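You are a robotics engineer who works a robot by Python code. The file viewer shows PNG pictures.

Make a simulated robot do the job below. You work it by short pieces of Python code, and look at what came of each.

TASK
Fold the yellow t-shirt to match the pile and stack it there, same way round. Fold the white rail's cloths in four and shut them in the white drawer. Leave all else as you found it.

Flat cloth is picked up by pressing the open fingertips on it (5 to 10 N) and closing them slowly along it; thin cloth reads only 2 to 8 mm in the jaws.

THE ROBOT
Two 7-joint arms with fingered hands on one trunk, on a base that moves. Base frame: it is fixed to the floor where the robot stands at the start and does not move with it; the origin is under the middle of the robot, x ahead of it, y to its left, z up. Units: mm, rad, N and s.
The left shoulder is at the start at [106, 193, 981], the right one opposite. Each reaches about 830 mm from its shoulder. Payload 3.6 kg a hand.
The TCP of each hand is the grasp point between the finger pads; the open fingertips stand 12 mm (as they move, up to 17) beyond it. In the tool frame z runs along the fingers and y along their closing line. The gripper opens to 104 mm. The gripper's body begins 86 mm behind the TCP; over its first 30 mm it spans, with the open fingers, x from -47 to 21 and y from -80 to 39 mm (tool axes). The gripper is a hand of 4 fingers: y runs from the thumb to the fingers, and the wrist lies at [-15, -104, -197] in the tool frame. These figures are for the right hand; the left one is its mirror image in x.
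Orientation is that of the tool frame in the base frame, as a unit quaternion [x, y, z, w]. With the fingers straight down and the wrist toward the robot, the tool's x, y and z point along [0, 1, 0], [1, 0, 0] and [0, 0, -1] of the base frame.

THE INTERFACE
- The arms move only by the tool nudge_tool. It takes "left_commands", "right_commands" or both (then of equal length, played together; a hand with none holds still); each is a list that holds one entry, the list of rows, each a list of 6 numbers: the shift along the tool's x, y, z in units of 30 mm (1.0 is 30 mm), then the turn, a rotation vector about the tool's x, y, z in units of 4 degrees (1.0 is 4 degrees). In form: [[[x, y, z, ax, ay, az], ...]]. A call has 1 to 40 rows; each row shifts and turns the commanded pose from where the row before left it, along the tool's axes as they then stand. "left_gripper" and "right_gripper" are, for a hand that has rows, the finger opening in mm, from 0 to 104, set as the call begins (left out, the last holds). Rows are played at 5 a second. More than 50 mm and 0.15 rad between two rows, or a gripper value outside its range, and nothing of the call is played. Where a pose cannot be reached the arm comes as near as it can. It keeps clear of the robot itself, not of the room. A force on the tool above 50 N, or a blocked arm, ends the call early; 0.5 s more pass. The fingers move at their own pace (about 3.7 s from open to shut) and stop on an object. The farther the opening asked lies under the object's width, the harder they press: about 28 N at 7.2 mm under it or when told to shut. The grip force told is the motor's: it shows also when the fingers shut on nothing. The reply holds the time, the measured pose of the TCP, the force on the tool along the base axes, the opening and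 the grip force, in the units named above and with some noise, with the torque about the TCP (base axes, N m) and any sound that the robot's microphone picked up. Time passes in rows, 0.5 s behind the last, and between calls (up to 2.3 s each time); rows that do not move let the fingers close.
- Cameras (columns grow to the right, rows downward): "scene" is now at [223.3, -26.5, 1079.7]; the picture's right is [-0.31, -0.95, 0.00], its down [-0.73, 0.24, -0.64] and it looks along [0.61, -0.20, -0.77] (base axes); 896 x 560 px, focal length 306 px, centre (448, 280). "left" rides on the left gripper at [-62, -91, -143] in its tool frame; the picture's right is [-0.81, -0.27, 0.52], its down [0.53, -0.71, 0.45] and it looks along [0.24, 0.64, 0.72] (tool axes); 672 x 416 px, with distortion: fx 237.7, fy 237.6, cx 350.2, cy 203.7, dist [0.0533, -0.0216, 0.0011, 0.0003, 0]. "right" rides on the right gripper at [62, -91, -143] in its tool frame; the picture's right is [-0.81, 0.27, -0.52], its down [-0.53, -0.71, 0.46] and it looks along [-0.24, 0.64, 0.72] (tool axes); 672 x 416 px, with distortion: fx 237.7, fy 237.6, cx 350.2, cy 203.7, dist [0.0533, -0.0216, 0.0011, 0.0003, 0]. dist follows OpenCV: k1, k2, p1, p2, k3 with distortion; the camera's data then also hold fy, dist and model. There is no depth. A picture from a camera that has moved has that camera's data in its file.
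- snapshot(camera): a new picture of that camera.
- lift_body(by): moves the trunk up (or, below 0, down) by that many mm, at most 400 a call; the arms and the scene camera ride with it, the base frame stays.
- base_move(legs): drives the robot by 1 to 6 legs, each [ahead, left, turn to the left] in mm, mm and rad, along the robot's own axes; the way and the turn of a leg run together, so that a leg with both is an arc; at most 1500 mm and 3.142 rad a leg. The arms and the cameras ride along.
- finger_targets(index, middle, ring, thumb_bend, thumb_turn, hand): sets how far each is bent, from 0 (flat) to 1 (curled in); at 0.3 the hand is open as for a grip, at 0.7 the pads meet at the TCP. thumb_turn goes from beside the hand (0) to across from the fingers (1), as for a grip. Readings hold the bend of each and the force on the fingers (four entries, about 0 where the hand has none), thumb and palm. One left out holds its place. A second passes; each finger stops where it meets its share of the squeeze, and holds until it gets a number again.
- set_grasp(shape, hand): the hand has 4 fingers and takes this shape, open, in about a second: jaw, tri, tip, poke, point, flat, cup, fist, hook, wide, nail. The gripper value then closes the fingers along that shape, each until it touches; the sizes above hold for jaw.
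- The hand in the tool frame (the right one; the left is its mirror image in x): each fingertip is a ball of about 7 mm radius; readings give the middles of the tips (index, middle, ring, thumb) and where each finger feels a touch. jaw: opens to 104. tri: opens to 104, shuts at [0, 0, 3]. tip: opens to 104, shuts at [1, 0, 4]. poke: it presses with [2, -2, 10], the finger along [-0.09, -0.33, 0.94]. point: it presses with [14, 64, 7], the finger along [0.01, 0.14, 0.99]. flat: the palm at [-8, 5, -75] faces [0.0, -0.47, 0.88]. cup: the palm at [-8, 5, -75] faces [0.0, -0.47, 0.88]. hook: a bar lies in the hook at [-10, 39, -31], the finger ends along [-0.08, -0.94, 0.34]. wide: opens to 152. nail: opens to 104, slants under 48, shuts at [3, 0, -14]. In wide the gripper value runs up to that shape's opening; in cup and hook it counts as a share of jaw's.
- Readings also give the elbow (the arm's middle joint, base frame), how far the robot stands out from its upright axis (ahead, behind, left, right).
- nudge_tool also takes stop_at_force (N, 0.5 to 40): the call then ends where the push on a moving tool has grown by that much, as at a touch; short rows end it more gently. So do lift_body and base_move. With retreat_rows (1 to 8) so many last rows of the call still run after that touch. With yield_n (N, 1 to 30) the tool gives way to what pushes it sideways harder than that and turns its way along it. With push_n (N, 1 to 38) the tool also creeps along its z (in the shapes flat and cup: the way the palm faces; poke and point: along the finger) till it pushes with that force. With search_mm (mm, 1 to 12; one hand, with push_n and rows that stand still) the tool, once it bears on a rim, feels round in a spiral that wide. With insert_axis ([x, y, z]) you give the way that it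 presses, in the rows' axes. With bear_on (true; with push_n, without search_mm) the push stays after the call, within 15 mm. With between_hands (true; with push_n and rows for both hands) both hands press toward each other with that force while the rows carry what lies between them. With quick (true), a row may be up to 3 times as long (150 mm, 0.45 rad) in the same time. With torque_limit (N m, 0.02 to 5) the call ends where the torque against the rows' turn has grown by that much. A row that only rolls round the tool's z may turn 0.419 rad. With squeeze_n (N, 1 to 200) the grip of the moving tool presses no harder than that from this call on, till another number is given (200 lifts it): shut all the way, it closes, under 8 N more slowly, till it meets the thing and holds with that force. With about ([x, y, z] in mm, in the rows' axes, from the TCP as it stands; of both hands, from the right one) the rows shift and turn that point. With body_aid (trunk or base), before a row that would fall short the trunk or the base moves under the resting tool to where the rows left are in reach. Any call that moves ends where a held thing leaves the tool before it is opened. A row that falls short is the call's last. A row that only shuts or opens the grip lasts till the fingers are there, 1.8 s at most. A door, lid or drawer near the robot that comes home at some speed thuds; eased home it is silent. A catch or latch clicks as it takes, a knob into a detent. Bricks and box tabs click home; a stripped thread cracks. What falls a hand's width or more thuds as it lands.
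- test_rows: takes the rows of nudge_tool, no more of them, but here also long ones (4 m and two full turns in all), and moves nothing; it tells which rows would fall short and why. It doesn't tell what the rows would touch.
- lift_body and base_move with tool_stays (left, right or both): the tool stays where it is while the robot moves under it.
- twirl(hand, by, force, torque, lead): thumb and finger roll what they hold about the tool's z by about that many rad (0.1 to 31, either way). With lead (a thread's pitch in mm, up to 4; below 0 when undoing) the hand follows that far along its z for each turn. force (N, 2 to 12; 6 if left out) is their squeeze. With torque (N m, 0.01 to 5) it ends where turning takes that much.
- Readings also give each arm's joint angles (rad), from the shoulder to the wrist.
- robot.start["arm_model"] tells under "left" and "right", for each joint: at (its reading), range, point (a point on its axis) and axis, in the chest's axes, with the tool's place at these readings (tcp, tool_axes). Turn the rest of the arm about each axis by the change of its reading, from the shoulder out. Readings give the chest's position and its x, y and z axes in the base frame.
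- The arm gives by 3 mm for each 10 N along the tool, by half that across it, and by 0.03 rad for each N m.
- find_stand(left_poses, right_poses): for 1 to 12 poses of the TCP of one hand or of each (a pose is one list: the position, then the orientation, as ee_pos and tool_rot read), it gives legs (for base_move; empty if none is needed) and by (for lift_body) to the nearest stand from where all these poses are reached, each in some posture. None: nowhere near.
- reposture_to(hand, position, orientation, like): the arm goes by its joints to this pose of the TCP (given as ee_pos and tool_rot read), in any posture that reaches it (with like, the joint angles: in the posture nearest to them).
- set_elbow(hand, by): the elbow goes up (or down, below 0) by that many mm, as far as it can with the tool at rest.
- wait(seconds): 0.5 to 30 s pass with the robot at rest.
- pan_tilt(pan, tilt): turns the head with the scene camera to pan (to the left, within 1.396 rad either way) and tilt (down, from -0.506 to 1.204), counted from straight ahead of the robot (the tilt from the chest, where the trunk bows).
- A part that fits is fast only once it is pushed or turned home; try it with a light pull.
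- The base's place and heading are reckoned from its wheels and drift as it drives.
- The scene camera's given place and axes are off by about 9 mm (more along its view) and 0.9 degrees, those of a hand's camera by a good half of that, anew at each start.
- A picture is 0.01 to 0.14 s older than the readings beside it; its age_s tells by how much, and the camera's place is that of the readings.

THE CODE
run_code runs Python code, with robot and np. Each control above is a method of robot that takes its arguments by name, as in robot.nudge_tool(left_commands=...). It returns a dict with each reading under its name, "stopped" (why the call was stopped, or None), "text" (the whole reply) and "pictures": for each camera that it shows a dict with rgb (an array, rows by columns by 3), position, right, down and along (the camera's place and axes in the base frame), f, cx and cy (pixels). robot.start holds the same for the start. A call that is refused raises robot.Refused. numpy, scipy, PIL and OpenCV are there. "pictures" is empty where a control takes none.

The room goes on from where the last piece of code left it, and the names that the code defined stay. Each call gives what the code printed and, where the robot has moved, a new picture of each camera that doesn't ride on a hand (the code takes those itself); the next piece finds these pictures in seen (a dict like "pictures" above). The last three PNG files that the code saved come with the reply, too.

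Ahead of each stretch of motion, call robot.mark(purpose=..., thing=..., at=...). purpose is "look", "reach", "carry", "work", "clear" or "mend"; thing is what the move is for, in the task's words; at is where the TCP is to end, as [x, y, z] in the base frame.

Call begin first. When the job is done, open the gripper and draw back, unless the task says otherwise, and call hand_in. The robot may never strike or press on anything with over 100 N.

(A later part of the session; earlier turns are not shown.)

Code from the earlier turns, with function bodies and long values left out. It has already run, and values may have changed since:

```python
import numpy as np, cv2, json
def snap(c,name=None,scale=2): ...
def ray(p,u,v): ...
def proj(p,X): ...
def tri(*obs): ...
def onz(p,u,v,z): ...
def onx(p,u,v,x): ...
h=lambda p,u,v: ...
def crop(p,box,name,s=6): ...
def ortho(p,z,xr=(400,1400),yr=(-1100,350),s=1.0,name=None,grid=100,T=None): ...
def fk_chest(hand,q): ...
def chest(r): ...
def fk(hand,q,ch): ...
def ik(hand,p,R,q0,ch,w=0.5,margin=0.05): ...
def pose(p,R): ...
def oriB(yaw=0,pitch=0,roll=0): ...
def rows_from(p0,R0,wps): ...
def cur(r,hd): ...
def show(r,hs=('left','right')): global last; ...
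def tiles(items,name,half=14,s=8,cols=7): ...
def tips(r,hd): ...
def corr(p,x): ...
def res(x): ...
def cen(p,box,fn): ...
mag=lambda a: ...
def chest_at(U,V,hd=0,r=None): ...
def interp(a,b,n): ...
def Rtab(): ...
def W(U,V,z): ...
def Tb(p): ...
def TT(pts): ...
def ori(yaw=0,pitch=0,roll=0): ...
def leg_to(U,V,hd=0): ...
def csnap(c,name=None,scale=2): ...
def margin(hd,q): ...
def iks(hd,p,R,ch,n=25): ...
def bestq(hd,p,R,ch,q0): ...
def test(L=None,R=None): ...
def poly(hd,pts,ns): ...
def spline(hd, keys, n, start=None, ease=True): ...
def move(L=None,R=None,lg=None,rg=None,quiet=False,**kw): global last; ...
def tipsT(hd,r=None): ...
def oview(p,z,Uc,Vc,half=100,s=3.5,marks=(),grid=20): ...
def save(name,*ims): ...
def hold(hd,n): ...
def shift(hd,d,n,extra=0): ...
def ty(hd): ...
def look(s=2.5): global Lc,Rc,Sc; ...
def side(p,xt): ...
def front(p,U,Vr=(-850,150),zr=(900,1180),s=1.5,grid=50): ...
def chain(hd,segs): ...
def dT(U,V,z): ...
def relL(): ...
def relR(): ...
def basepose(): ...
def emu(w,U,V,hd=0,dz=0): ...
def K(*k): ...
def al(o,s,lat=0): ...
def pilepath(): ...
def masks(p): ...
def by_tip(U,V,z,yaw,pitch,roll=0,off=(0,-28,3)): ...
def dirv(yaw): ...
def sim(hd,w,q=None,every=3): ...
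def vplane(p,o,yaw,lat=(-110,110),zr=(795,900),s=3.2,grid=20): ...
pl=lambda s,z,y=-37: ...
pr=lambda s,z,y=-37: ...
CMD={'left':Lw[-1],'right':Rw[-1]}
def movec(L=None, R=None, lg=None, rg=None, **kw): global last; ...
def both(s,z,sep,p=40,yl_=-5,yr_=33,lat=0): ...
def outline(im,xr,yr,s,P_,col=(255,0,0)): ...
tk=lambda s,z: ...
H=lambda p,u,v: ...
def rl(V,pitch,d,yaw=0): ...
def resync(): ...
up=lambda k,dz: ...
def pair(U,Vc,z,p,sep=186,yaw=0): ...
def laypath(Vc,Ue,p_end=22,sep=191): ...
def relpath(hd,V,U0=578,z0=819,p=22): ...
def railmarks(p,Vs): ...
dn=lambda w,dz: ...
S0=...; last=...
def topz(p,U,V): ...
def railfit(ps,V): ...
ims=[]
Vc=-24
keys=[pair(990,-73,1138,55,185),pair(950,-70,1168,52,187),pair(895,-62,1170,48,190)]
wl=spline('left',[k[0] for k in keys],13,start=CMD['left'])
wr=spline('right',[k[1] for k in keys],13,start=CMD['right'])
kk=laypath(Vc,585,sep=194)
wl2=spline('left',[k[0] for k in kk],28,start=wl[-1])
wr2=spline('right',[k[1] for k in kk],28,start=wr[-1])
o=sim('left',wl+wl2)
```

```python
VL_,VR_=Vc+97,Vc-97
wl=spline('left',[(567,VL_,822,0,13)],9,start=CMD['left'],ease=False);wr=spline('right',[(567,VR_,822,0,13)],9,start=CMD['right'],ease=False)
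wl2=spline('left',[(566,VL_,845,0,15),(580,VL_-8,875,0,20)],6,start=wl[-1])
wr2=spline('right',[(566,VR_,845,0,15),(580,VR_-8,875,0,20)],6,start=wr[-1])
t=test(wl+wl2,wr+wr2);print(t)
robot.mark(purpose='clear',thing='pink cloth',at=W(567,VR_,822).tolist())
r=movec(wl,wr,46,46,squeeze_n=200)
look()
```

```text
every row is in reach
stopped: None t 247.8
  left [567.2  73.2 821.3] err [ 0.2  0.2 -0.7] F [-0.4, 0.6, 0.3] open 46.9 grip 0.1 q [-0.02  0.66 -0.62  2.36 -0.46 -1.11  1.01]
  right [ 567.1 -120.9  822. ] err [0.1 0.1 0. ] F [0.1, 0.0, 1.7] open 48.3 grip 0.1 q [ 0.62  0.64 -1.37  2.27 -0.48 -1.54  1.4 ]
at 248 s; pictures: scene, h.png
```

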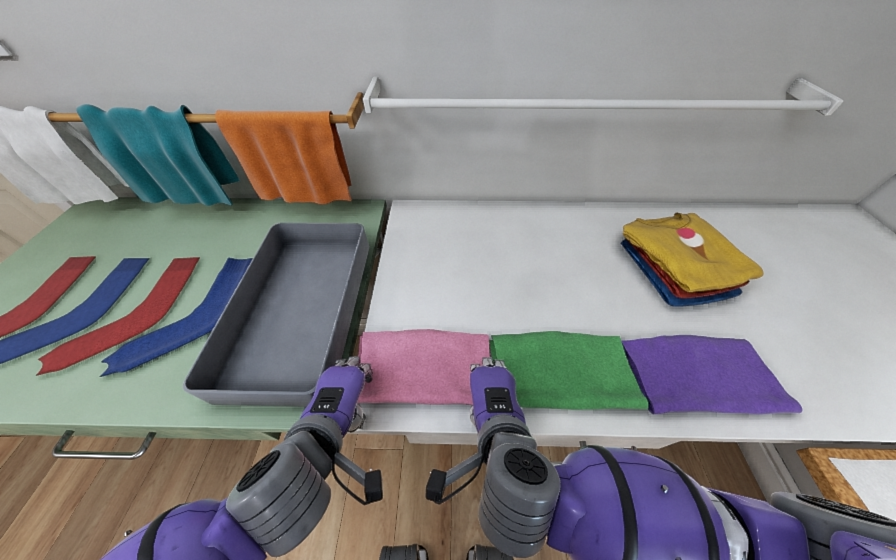

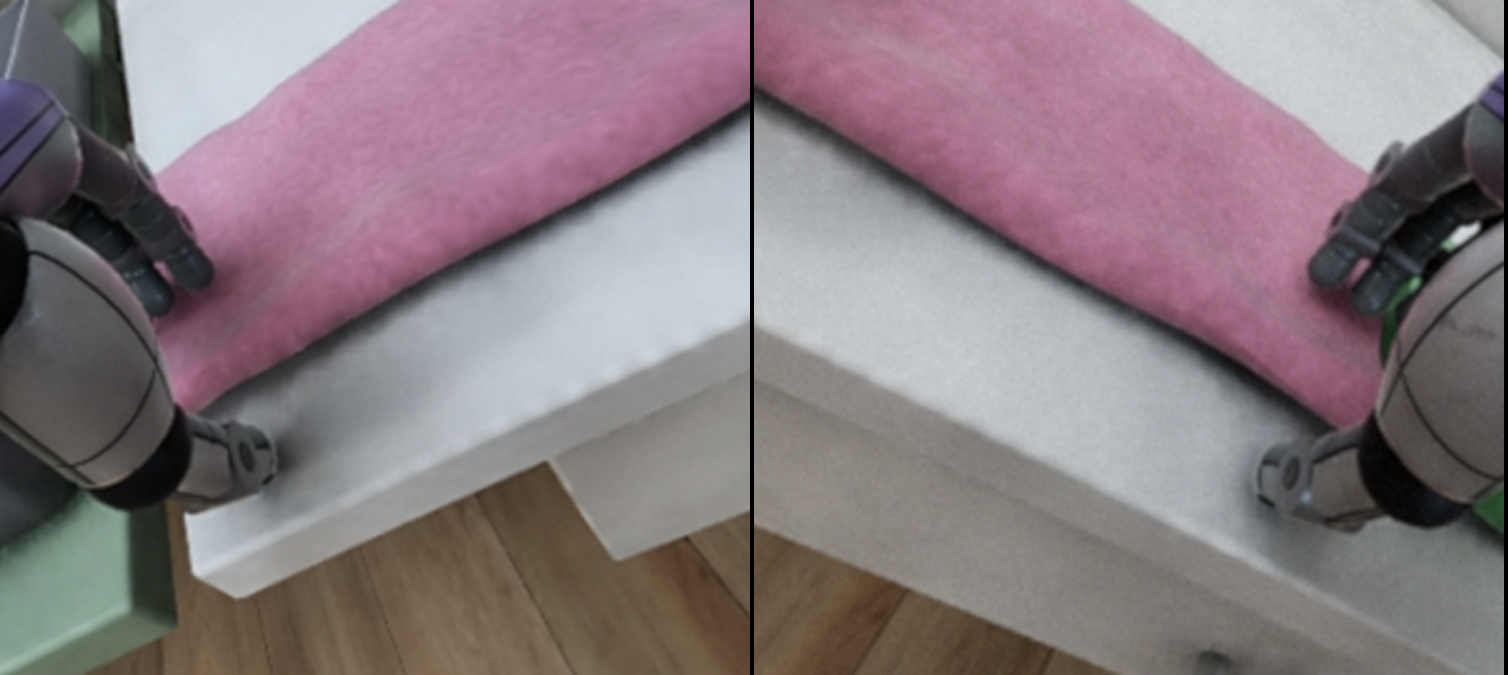

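```python
def path(hd,keys,n,U,V,dz=0,start=None):
    # keys in table frame for a future stand; returns emulated path starting at current pose
    tg=emu([(W(*k[:3]),ori(*k[3:])) for k in keys],U,V,0,dz)
    w=[];st=start or cur(last,hd)
    for t_,n_ in zip(tg,n):
        w+=interp(st,t_,n_);st=t_
    return w
def short(t): return t.replace('(1 is at the shoulder)','').replace('; with body_aid the robot looks for a place from which the rows are in reach','')[:700]
for Ub in (100,125):
  for Vg,p in ((-270,35),(-290,35),(-290,20)):
    w=path('right',[(420,Vg,790,0,35),(479,Vg,707,0,35),(360,Vg,707,0,p),(239,Vg,707,0,p)],[6,4,4,8],Ub,-67)
    print(Ub,Vg,p,short(test(None,w)))
for Ub in (100,125):
  for near in ('left','right'):
    for p in (0,10):
      Ul,Ur=(578,668) if near=='left' else (668,578)
      d=-230
      wl=path('left',[(Ul,60,900,-60,p),(Ul,-24,813,-90,p),(Ul,-24,930,-90,p),(Ul+d,-24,930,-90,p),(Ul+d,-40,800,-90,p),(Ul+d,-130,695,-90,p)],[6,4,3,6,3,4],Ub,-67)
      wr=path('right',[(Ur,-110,900,60,p),(Ur,-24,813,90,p),(Ur,-24,930,90,p),(Ur+d,-24,930,90,p),(Ur+d,-40,800,90,p),(Ur+d,-130,695,90,p)],[6,4,3,6,3,4],Ub,-67)
      print(Ub,near,p,short(test(wl,wr)))
```

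```text
100 -270 35 every row is in reach
100 -290 35 every row is in reach
100 -290 20 every row is in reach
125 -270 35 right hand would fall short: row 22 (row 22: the arm would meet the robot's body; short by 15.0 mm and 0.0 rad; the last pose is in reach with the trunk moved by -50.0 mm)
125 -290 35 every row is in reach
125 -290 20 every row is in reach
100 left 0 every row is in reach
100 left 10 every row is in reach
100 right 0 every row is in reach
100 right 10 every row is in reach
125 left 0 left hand would fall short: row 19 (row 19: joint 4 at its end ; short by 19.0 mm and 0.0 rad; another posture of the arm reaches the last pose)
125 left 10 left hand would fall short: row 19 (row 19: joint 4 at its end ; short by 10.0 mm and 0.0 rad; another posture of the arm reaches the last pose)
125 right 0 every row is in reach
125 right 10 every row is in reach
at 248 s; pictures: scene
```

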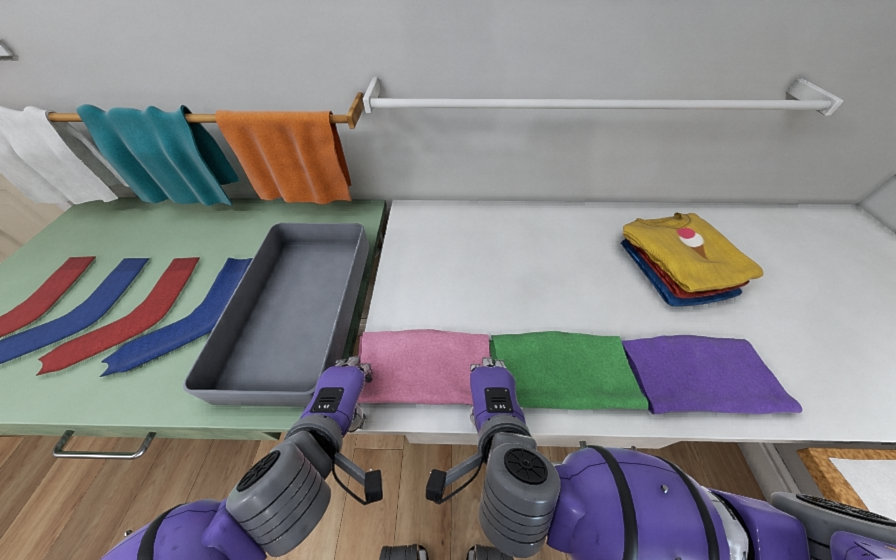

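```python
def two(Vc_,Vd,Ub,Vb,near,p=0,sep=90,dirn=-1):
    Ul,Ur=(578,578+sep) if near=='left' else (578+sep,578)
    d=-230
    wl=path('left',[(Ul,Vc_+80,900,-60,p),(Ul,Vc_,813,-90,p),(Ul,Vc_,930,-90,p),(Ul+d,Vd-dirn*110,900,-90,p),(Ul+d,Vd-dirn*90,800,-90,p),(Ul+d,Vd,695,-90,p)],[6,4,3,6,3,4],Ub,Vb)
    wr=path('right',[(Ur,Vc_-80,900,60,p),(Ur,Vc_,813,90,p),(Ur,Vc_,930,90,p),(Ur+d,Vd-dirn*110,900,90,p),(Ur+d,Vd-dirn*90,800,90,p),(Ur+d,Vd,695,90,p)],[6,4,3,6,3,4],Ub,Vb)
    return wl,wr
for sep in (20,50,70,80): print('sep',sep,short(test(*two(-24,-130,100,-67,'right',0,sep))))
for name,Vc_,Vd,Vbs in (('pink',-24,-120,(-110,-150,-200)),('green',-281,-255,(-67,-110,-150,-200,-390)),('purple',-538,-385,(-300,-350,-400))):
    for Vb in Vbs:
        for near in ('left','right'):
            print(name,Vb,near,short(test(*two(Vc_,Vd,100,Vb,near)))[:330].replace('\n',' | '))
for Vb in (-90,-110,-130):
    w=path('right',[(420,-300,790,0,35),(479,-300,707,0,35),(360,-300,707,0,25),(239,-300,707,0,15)],[6,4,4,8],100,Vb)
    print('pull',Vb,short(test(None,w)))
```

```text
sep 20 every row is in reach
sep 50 every row is in reach
sep 70 every row is in reach
sep 80 every row is in reach
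pink -110 left right hand would fall short: row 10 (row 10: the arm is stretched; short by 6.0 mm and 0.035 rad; another posture of the arm reaches the last pose)
pink -110 right every row is in reach
pink -150 left right hand would fall short: row 10, 11 (row 10: the arm is stretched; short by 20.0 mm and 0.087 rad; another posture of the arm reaches the last pose)
pink -150 right every row is in reach
pink -200 left right hand would fall short: row 9, 10, 11, 12, 13 (row 9: the arm is stretched; short by 10.0 mm and 0.035 rad; another posture of the arm reaches the last pose)
pink -200 right every row is in reach
green -67 left every row is in reach
green -67 right left hand would fall short: row 9, 10, 11, 12, 13 (row 9: the arm is stretched; short by 27.0 mm and 0.122 rad; the last pose is in reach with the trunk moved by -50.0 mm)
green -110 left every row is in reach
green -110 right left hand would fall short: row 9, 10, 11, 12 (row 9: the arm is stretched; short by 7.0 mm and 0.035 rad; the last pose is in reach with the trunk moved by -50.0 mm)
green -150 left every row is in reach
green -150 right left hand would fall short: row 10, 11 (row 10: the arm is stretched; short by 20.0 mm and 0.087 rad; the last pose is in reach with the trunk moved by -50.0 mm)
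green -200 left every row is in reach
green -200 right left hand would fall short: row 10 (row 10: the arm is stretched; short by 4.0 mm and 0.017 rad; another posture of the arm reaches the last pose)
green -390 left right hand would fall short: row 10 (row 10: the arm is stretched; short by 14.0 mm and 0.052 rad; another posture of the arm reaches the last pose)
green -390 right every row is in reach
purple -300 left every row is in reach
purple -300 right left hand would fall short: row 8, 9, 10, 11, 12, 13, 14 (row 8: joint 2 at its end ; short by 9.0 mm and 0.035 rad; another posture of the arm reaches the last pose)
purple -350 left every row is in reach
purple -350 right left hand would fall short: row 9, 10, 11, 12, 13 (row 9: the arm is stretched; short by 15.0 mm and 0.07 rad; another posture of the arm reaches the last pose)
purple -400 left every row is in reach
purple -400 right left hand would fall short: row 10, 11 (row 10: the arm is stretched; short by 23.0 mm and 0.105 rad; another posture of the arm reaches the last pose)
pull -90 every row is in reach
pull -110 every row is in reach
pull -130 every row is in reach
at 248 s; pictures: scene
```

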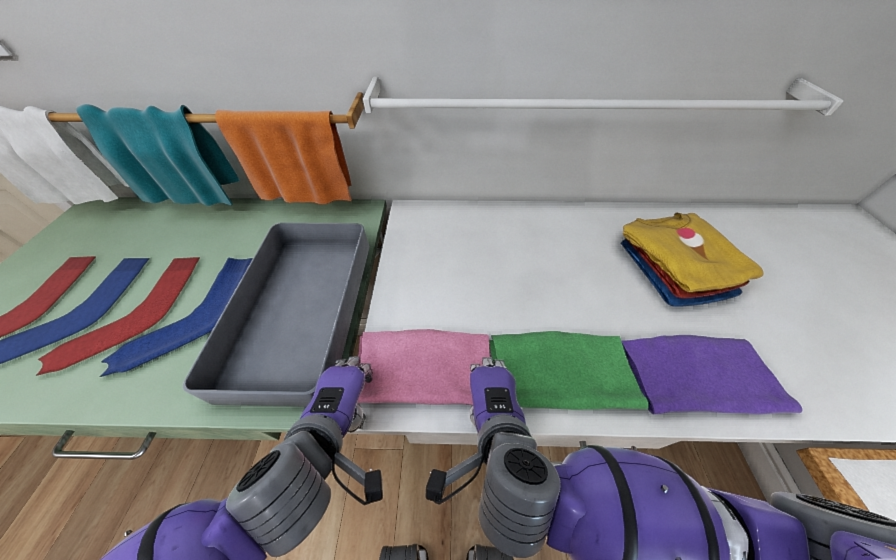

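```python
r=movec(wl2,wr2)
if r is not None and r['stopped'] is None:
    S0=csnap('scene')
    robot.mark(purpose='reach',thing='white drawer',at=W(479,-295,707).tolist())
    lg=leg_to(100,-98,0);print(lg)
    r=robot.base_move(legs=[lg]);last=r;show(r);resync()
look()
save('p',ortho(Sc,803,xr=(440,800),yr=(-720,180),s=1.6,T=TT,grid=50))
save('l',cv2.resize(Lc['rgb'],None,fx=1.2,fy=1.2),cv2.resize(Rc['rgb'],None,fx=1.2,fy=1.2))
```

```text
stopped: None t 249.5
  left [579.5  64.8 875.3] err [-0.5 -0.2  0.3] F [-0.4, 0.4, 0.0] open 46.9 grip 0.0 q [-0.01  0.65 -0.62  2.49 -0.54 -1.16  0.98]
  right [ 580.2 -129.4  874.8] err [ 0.2 -0.4 -0.2] F [-0.4, 0.1, -0.5] open 45.8 grip 0.1 q [ 0.65  0.67 -1.37  2.4  -0.57 -1.61  1.35]
[-150.25877914044355, -33.54706616566077, 0.004702035608220634]
stopped: None t 251.4
left T [429.2  33.9 874.8] F [-0.3, 0.5, 0.0] open 46.9 grip 0.0 ff [0.0, 0.1, 0.0, 0.0, 0.1, 0.0] elbow [ 77.3 267.9 992. ] q [-0.009, 0.648, -0.621, 2.485, -0.538, -1.162, 0.983]
right T [ 429.6 -160.6  874.7] F [-0.1, 0.0, -0.5] open 45.8 grip 0.1 ff [0.0, 0.0, 0.0, 0.1, 0.1, 0.0] elbow [ 228.7 -463.1  992. ] q [0.649, 0.668, -1.372, 2.405, -0.572, -1.609, 1.351]
   trunk travel left (down, up): [-469.0, 67.0]
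   robot x, y, heading: [117.2, -82.5, 0.163]
   stands out: [380.0, 260.0, 440.0, 430.0]
   chest position: [145.2, -76.4, 1249.1]
   chest axes: [[0.9228, 0.1546, -0.353], [-0.1652, 0.9863, -0.0001], [0.3481, 0.0584, 0.9356]]
   head pan, tilt: [0.0, 0.902]
at 251 s; pictures: scene, h.png, p.png, l.png
```

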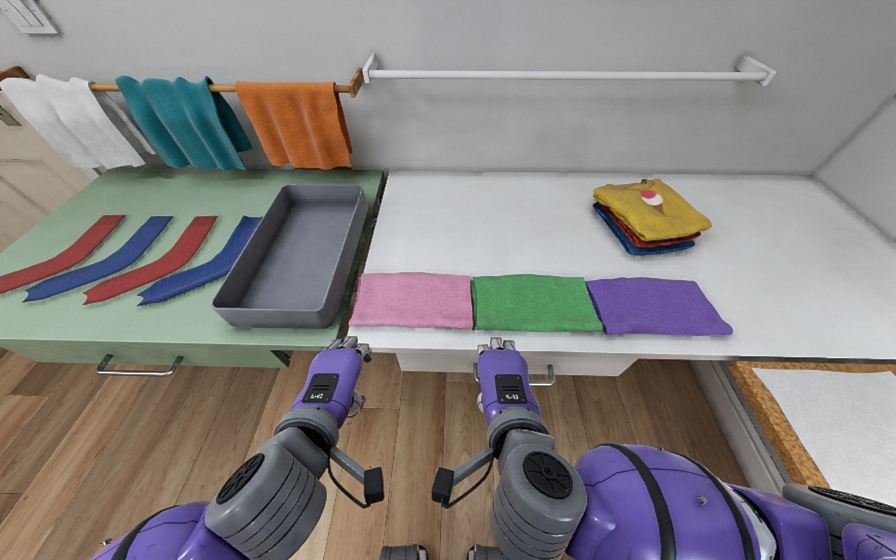

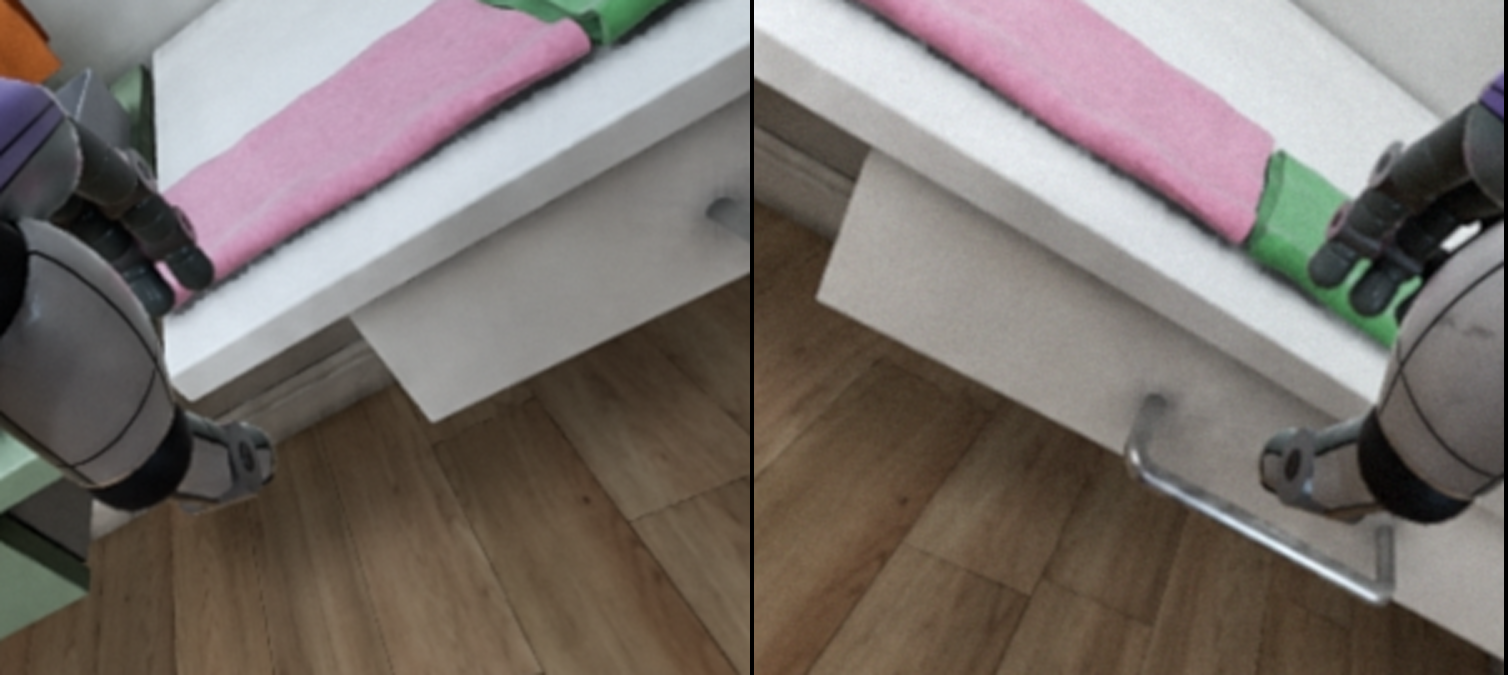

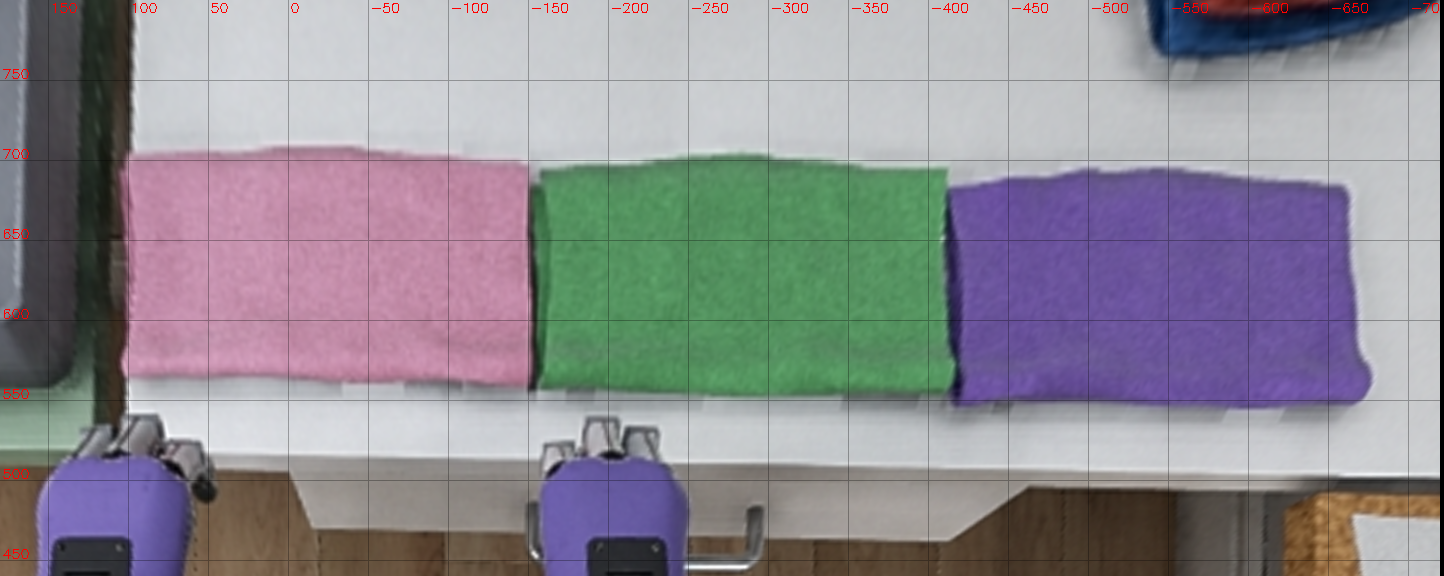

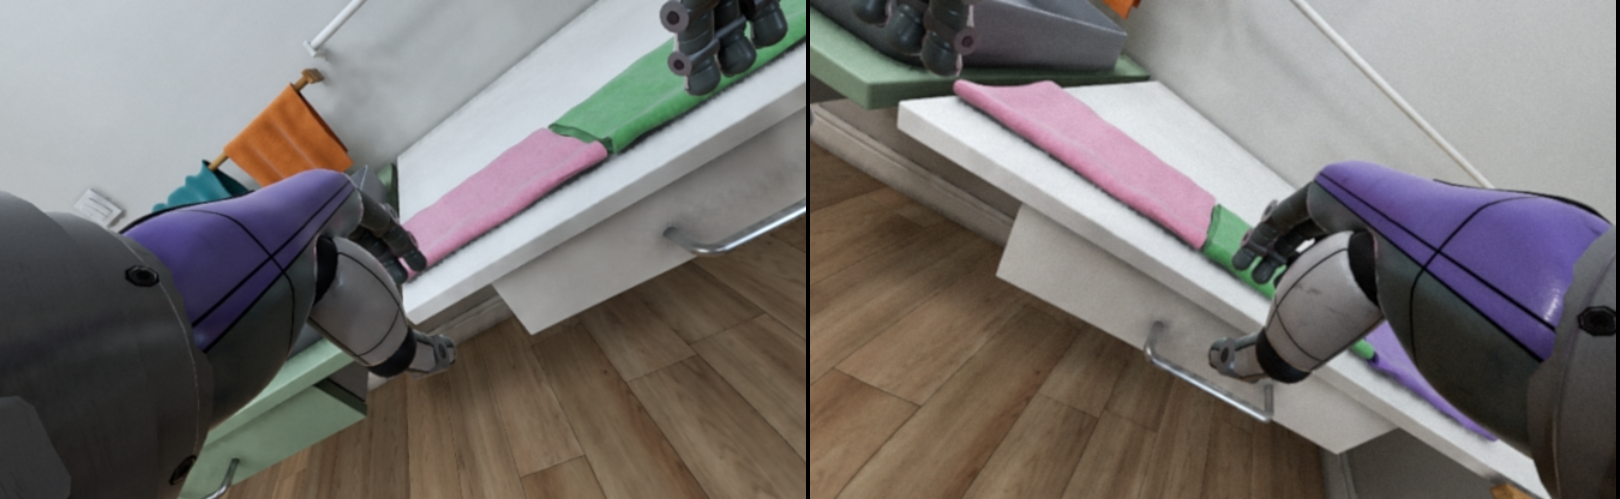

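```python
def T3(*o):
    X,e=tri(*o);return Tb(X),e
print('left bend',T3((Rc,282.4,296),(Lc,590,209)))
print('left foot',T3((Rc,290.4,270.8),(Lc,560,196.7)))
print('right bend',T3((Rc,381.2,348.8),(Sc,551,383)))
print('panel bottom left',T3((Rc,130+(818-754)/2.5,110+299/2.5),(Lc,270+435/2.5,110+421/2.5),(Sc,401,371)))
print('panel bottom right',T3((Rc,(1337-810)/1.2,453/1.2),(Sc,619,376)))
print('table corner top',T3((Rc,(899-810)/1.2,102/1.2),(Lc,270+166/2.5,110+376/2.5)))
print('table corner bottom',T3((Rc,(898-810)/1.2,127/1.2),(Lc,270+188/2.5,110+400/2.5)))
save('f',oview(Rc,707,480,-240,half=110,s=3.3),oview(Sc,707,480,-240,half=110,s=3.3))
```

```text
left bend (array([ 475. , -158.1,  725.7]), [0.1, 0.1])
left foot (array([ 509.1, -155.2,  724.8]), [2.9, 2.9])
right bend (array([ 481.5, -318. ,  711.5]), [0.8, 0.8])
panel bottom left (array([519.8,   6.7, 670.5]), [2.3, 2.6, 1.7])
panel bottom right (array([ 520.1, -496. ,  657.3]), [2.9, 2.9])
table corner top (array([497.8,  88.4, 815.8]), [0.5, 0.5])
table corner bottom (array([503.8,  93.4, 790.9]), [0.6, 0.6])
at 251 s; pictures: f.png
```

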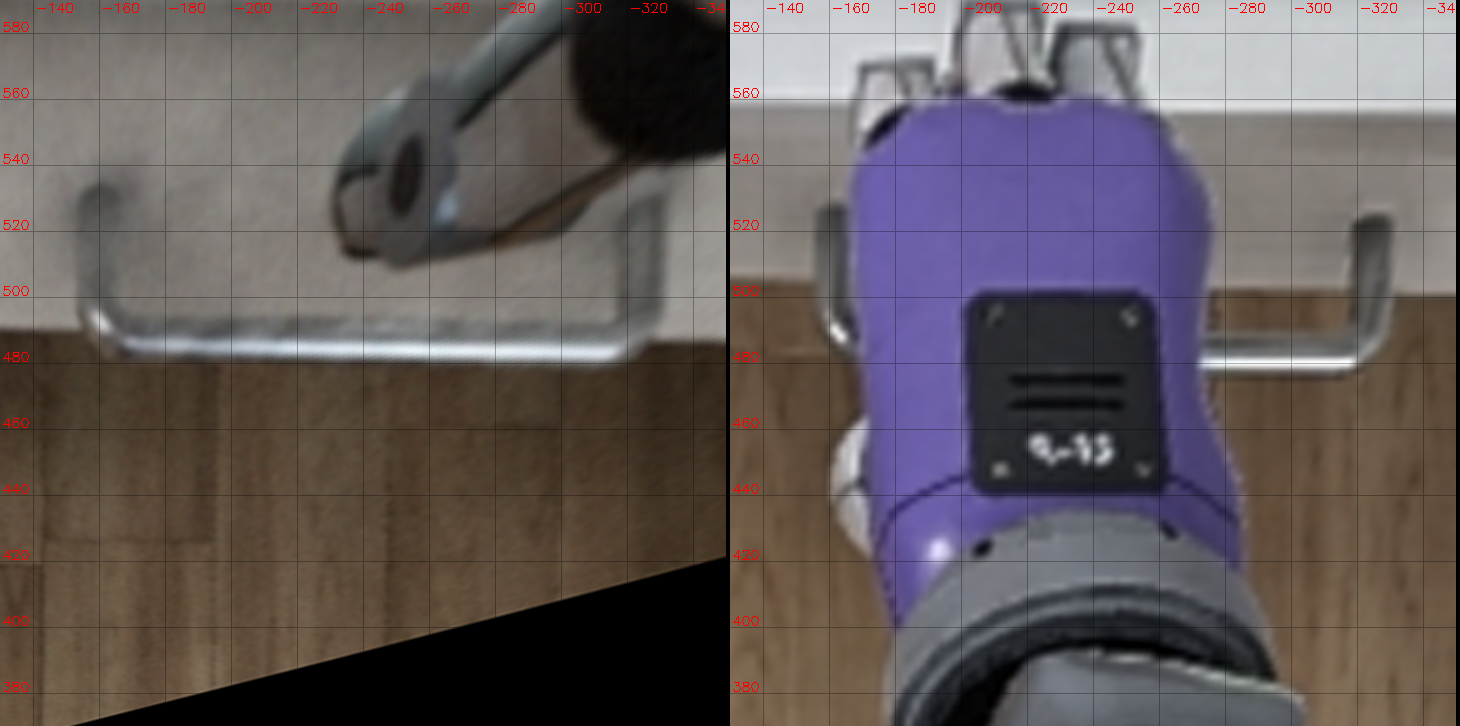

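```python
HU,HZ=481,711
def hd_(V,p,d,U=None):
    a=np.radians(p);return ((U or HU)+np.sin(a)*d,V,HZ-np.cos(a)*d,0,p)
for Vg in (-268,-278):
  for p,p2 in ((35,35),(30,30),(25,25),(30,15)):
    w=spline('right',[(432,-215,825,0,26),hd_(Vg,p,-45)],12)
    w2=spline('right',[hd_(Vg,p,7)],4,start=w[-1]);w3=spline('right',[hd_(Vg+3,p2,7,HU-245)],12,start=w2[-1],ease=False)
    print(Vg,p,p2,short(test(None,w+w2+w3)))
```

```text
-268 35 35 right hand would fall short: row 28 (row 28: the arm would meet the robot's body; short by 11.0 mm and 0.0 rad; the last pose is in reach with the trunk moved by -50.0 mm)
-268 30 30 every row is in reach
-268 25 25 every row is in reach
-268 30 15 every row is in reach
-278 35 35 right hand would fall short: row 28 (row 28: the arm would meet the robot's body; short by 9.0 mm and 0.0 rad; the last pose is in reach with the trunk moved by -50.0 mm)
-278 30 30 every row is in reach
-278 25 25 every row is in reach
-278 30 15 every row is in reach
at 251 s; pictures: scene
```

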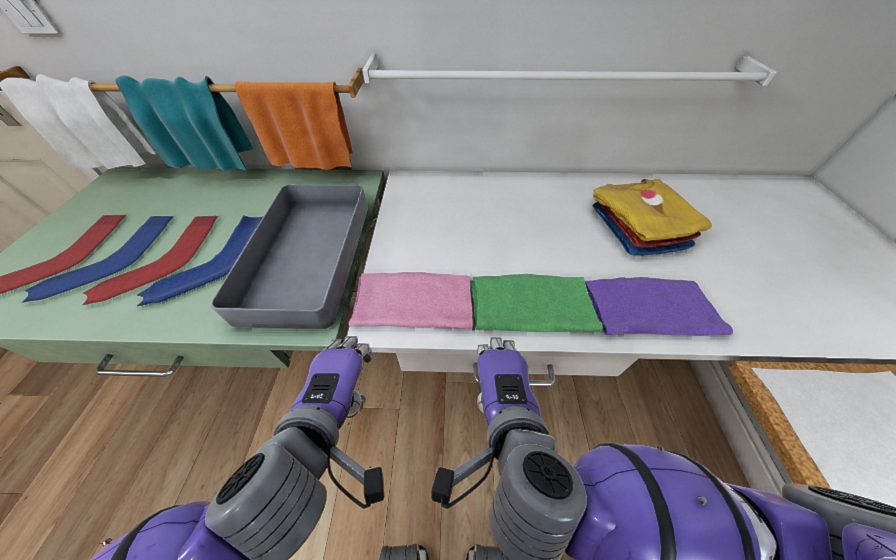

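```python
Vg=-270
R1=Rc
w=spline('right',[(432,-218,822,0,26),hd_(Vg,30,-42)],11,start=CMD['right'])
r=movec(None,w,None,30)
look()
print(tipsT('right'))
save('f',oview(Rc,711,480,-240,half=110,s=3.3),oview(R1,711,480,-240,half=110,s=3.3))
```

```text
stopped: None t 254.0
  right [ 459.  -270.3  747.5] err [-1.  -0.3  0.1] F [-0.1, 0.3, -0.2] open 29.4 grip 0.0 q [ 0.56  0.88 -1.42  1.91 -0.96 -1.15  1.95]
[[ 480.  -264.3  754.6]
 [ 479.6 -281.3  755.4]
 [ 479.  -297.7  759.3]
 [ 440.8 -270.5  733.6]]
at 254 s; pictures: scene, h.png, f.png
```

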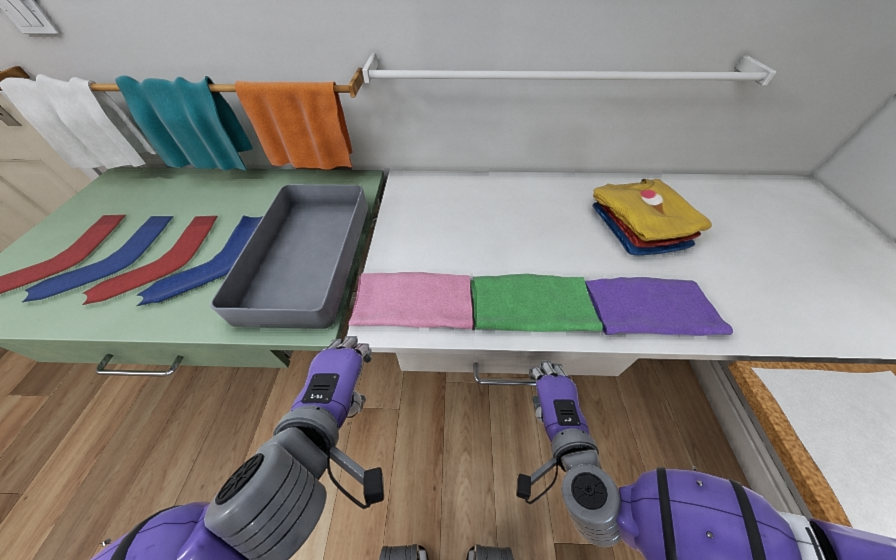

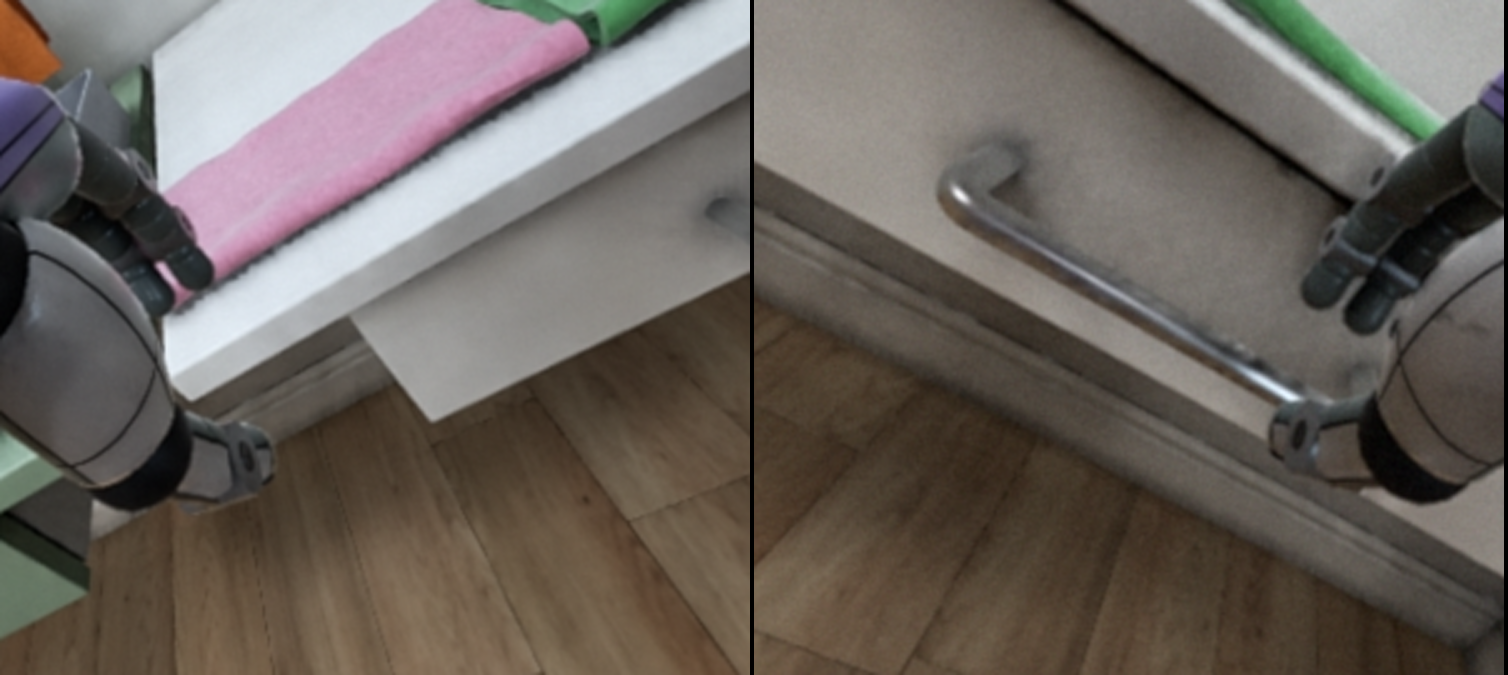

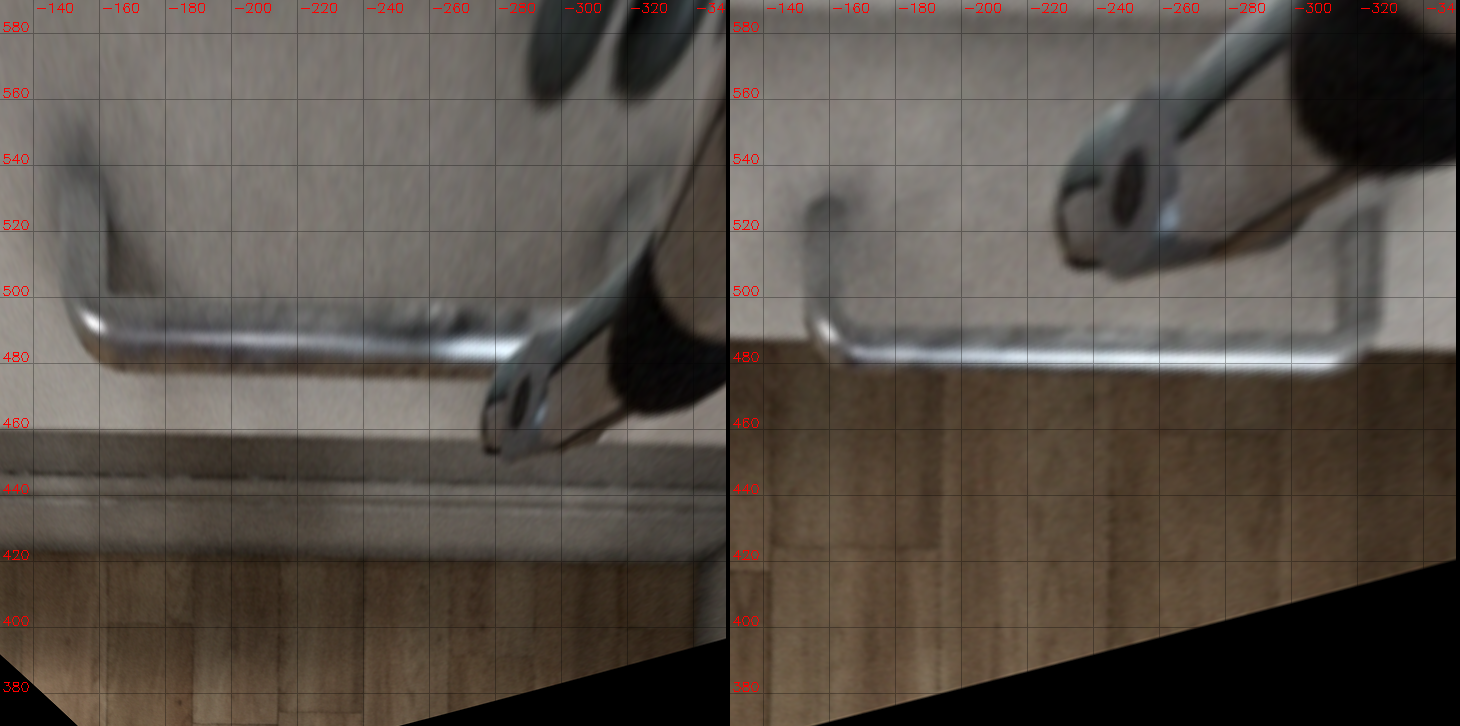

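```python
HU,HZ=482,712
w=spline('right',[hd_(Vg,30,7)],6,start=CMD['right'],ease=False)
r=movec(None,w,stop_at_force=6)
if r is not None and r['stopped'] is None:
    r=movec(None,[CMD['right']]*6,None,0,squeeze_n=200)
    print(r['right_finger forces'])
look()
```

```text
stopped: None t 256.3
  right [ 484.3 -270.1  706.2] err [-1.2 -0.1  0.3] F [-0.4, 0.0, -0.4] open 29.4 grip 0.1 q [ 0.58  0.78 -1.4   1.7  -1.   -1.06  2.04]
stopped: None t 258.6
  right [ 485.1 -270.4  703.6] err [-0.4 -0.4 -2.3] F [3.5, 0.6, -0.5] open 0.0 grip 27.8 q [ 0.58  0.78 -1.4   1.68 -1.   -1.05  2.05]
[8.3, 4.2, 4.4, 0.0, 24.3, 0.0]
at 259 s; pictures: scene, h.png
```

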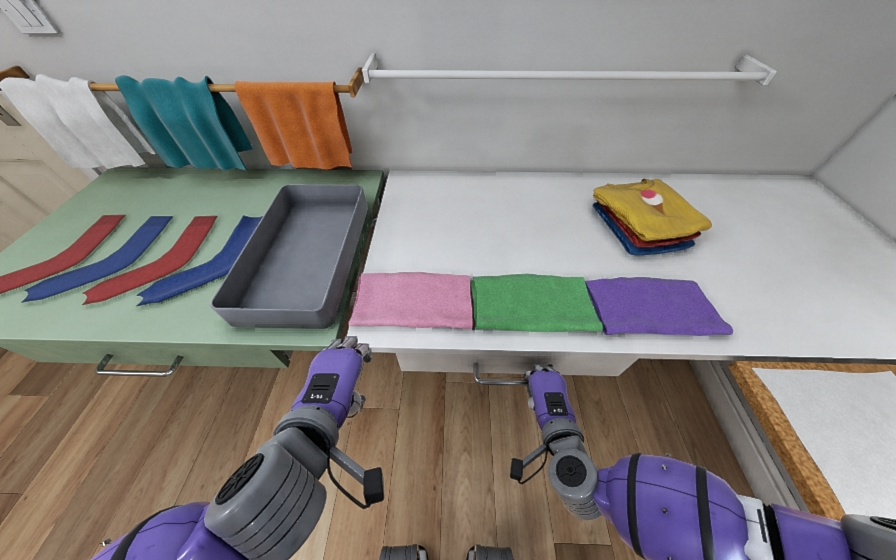

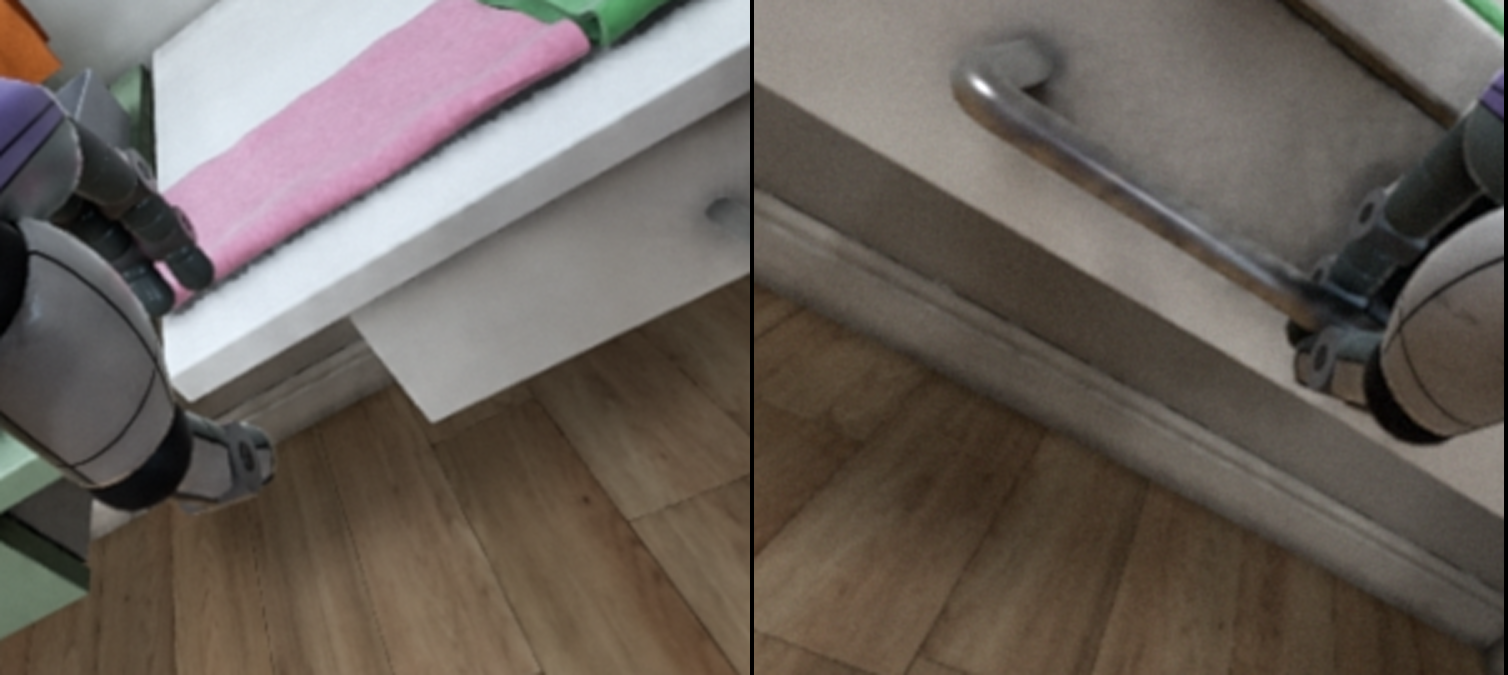

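```python
robot.mark(purpose='work',thing='white drawer',at=W(245,Vg+3,705).tolist())
p0,R0=CMD['right'];t0=Tb(p0)
w=spline('right',[(t0[0]-190,Vg+2.5,t0[2]-1.5,0,30)],18,start=CMD['right'])
r=movec(None,w,yield_n=8)
print(r['right_finger forces'],r.get('right_torque'))
look()
save('s',cv2.resize(Sc['rgb'][280:560,330:760],None,fx=3,fy=3,interpolation=cv2.INTER_CUBIC))
save('l',cv2.resize(Lc['rgb'],None,fx=1.2,fy=1.2),cv2.resize(Rc['rgb'],None,fx=1.2,fy=1.2))
```

```text
stopped: None t 262.6
  right [ 295.8 -267.6  702.9] err [ 0.3 -0.1 -1.5] F [2.0, 1.7, -2.2] open 0.0 grip 27.7 q [ 0.2   0.83 -1.49  1.79 -1.35 -1.35  2.15]
[9.8, 4.1, 4.2, 0.0, 26.4, 0.0] None
at 263 s; pictures: scene, h.png, s.png, l.png
```

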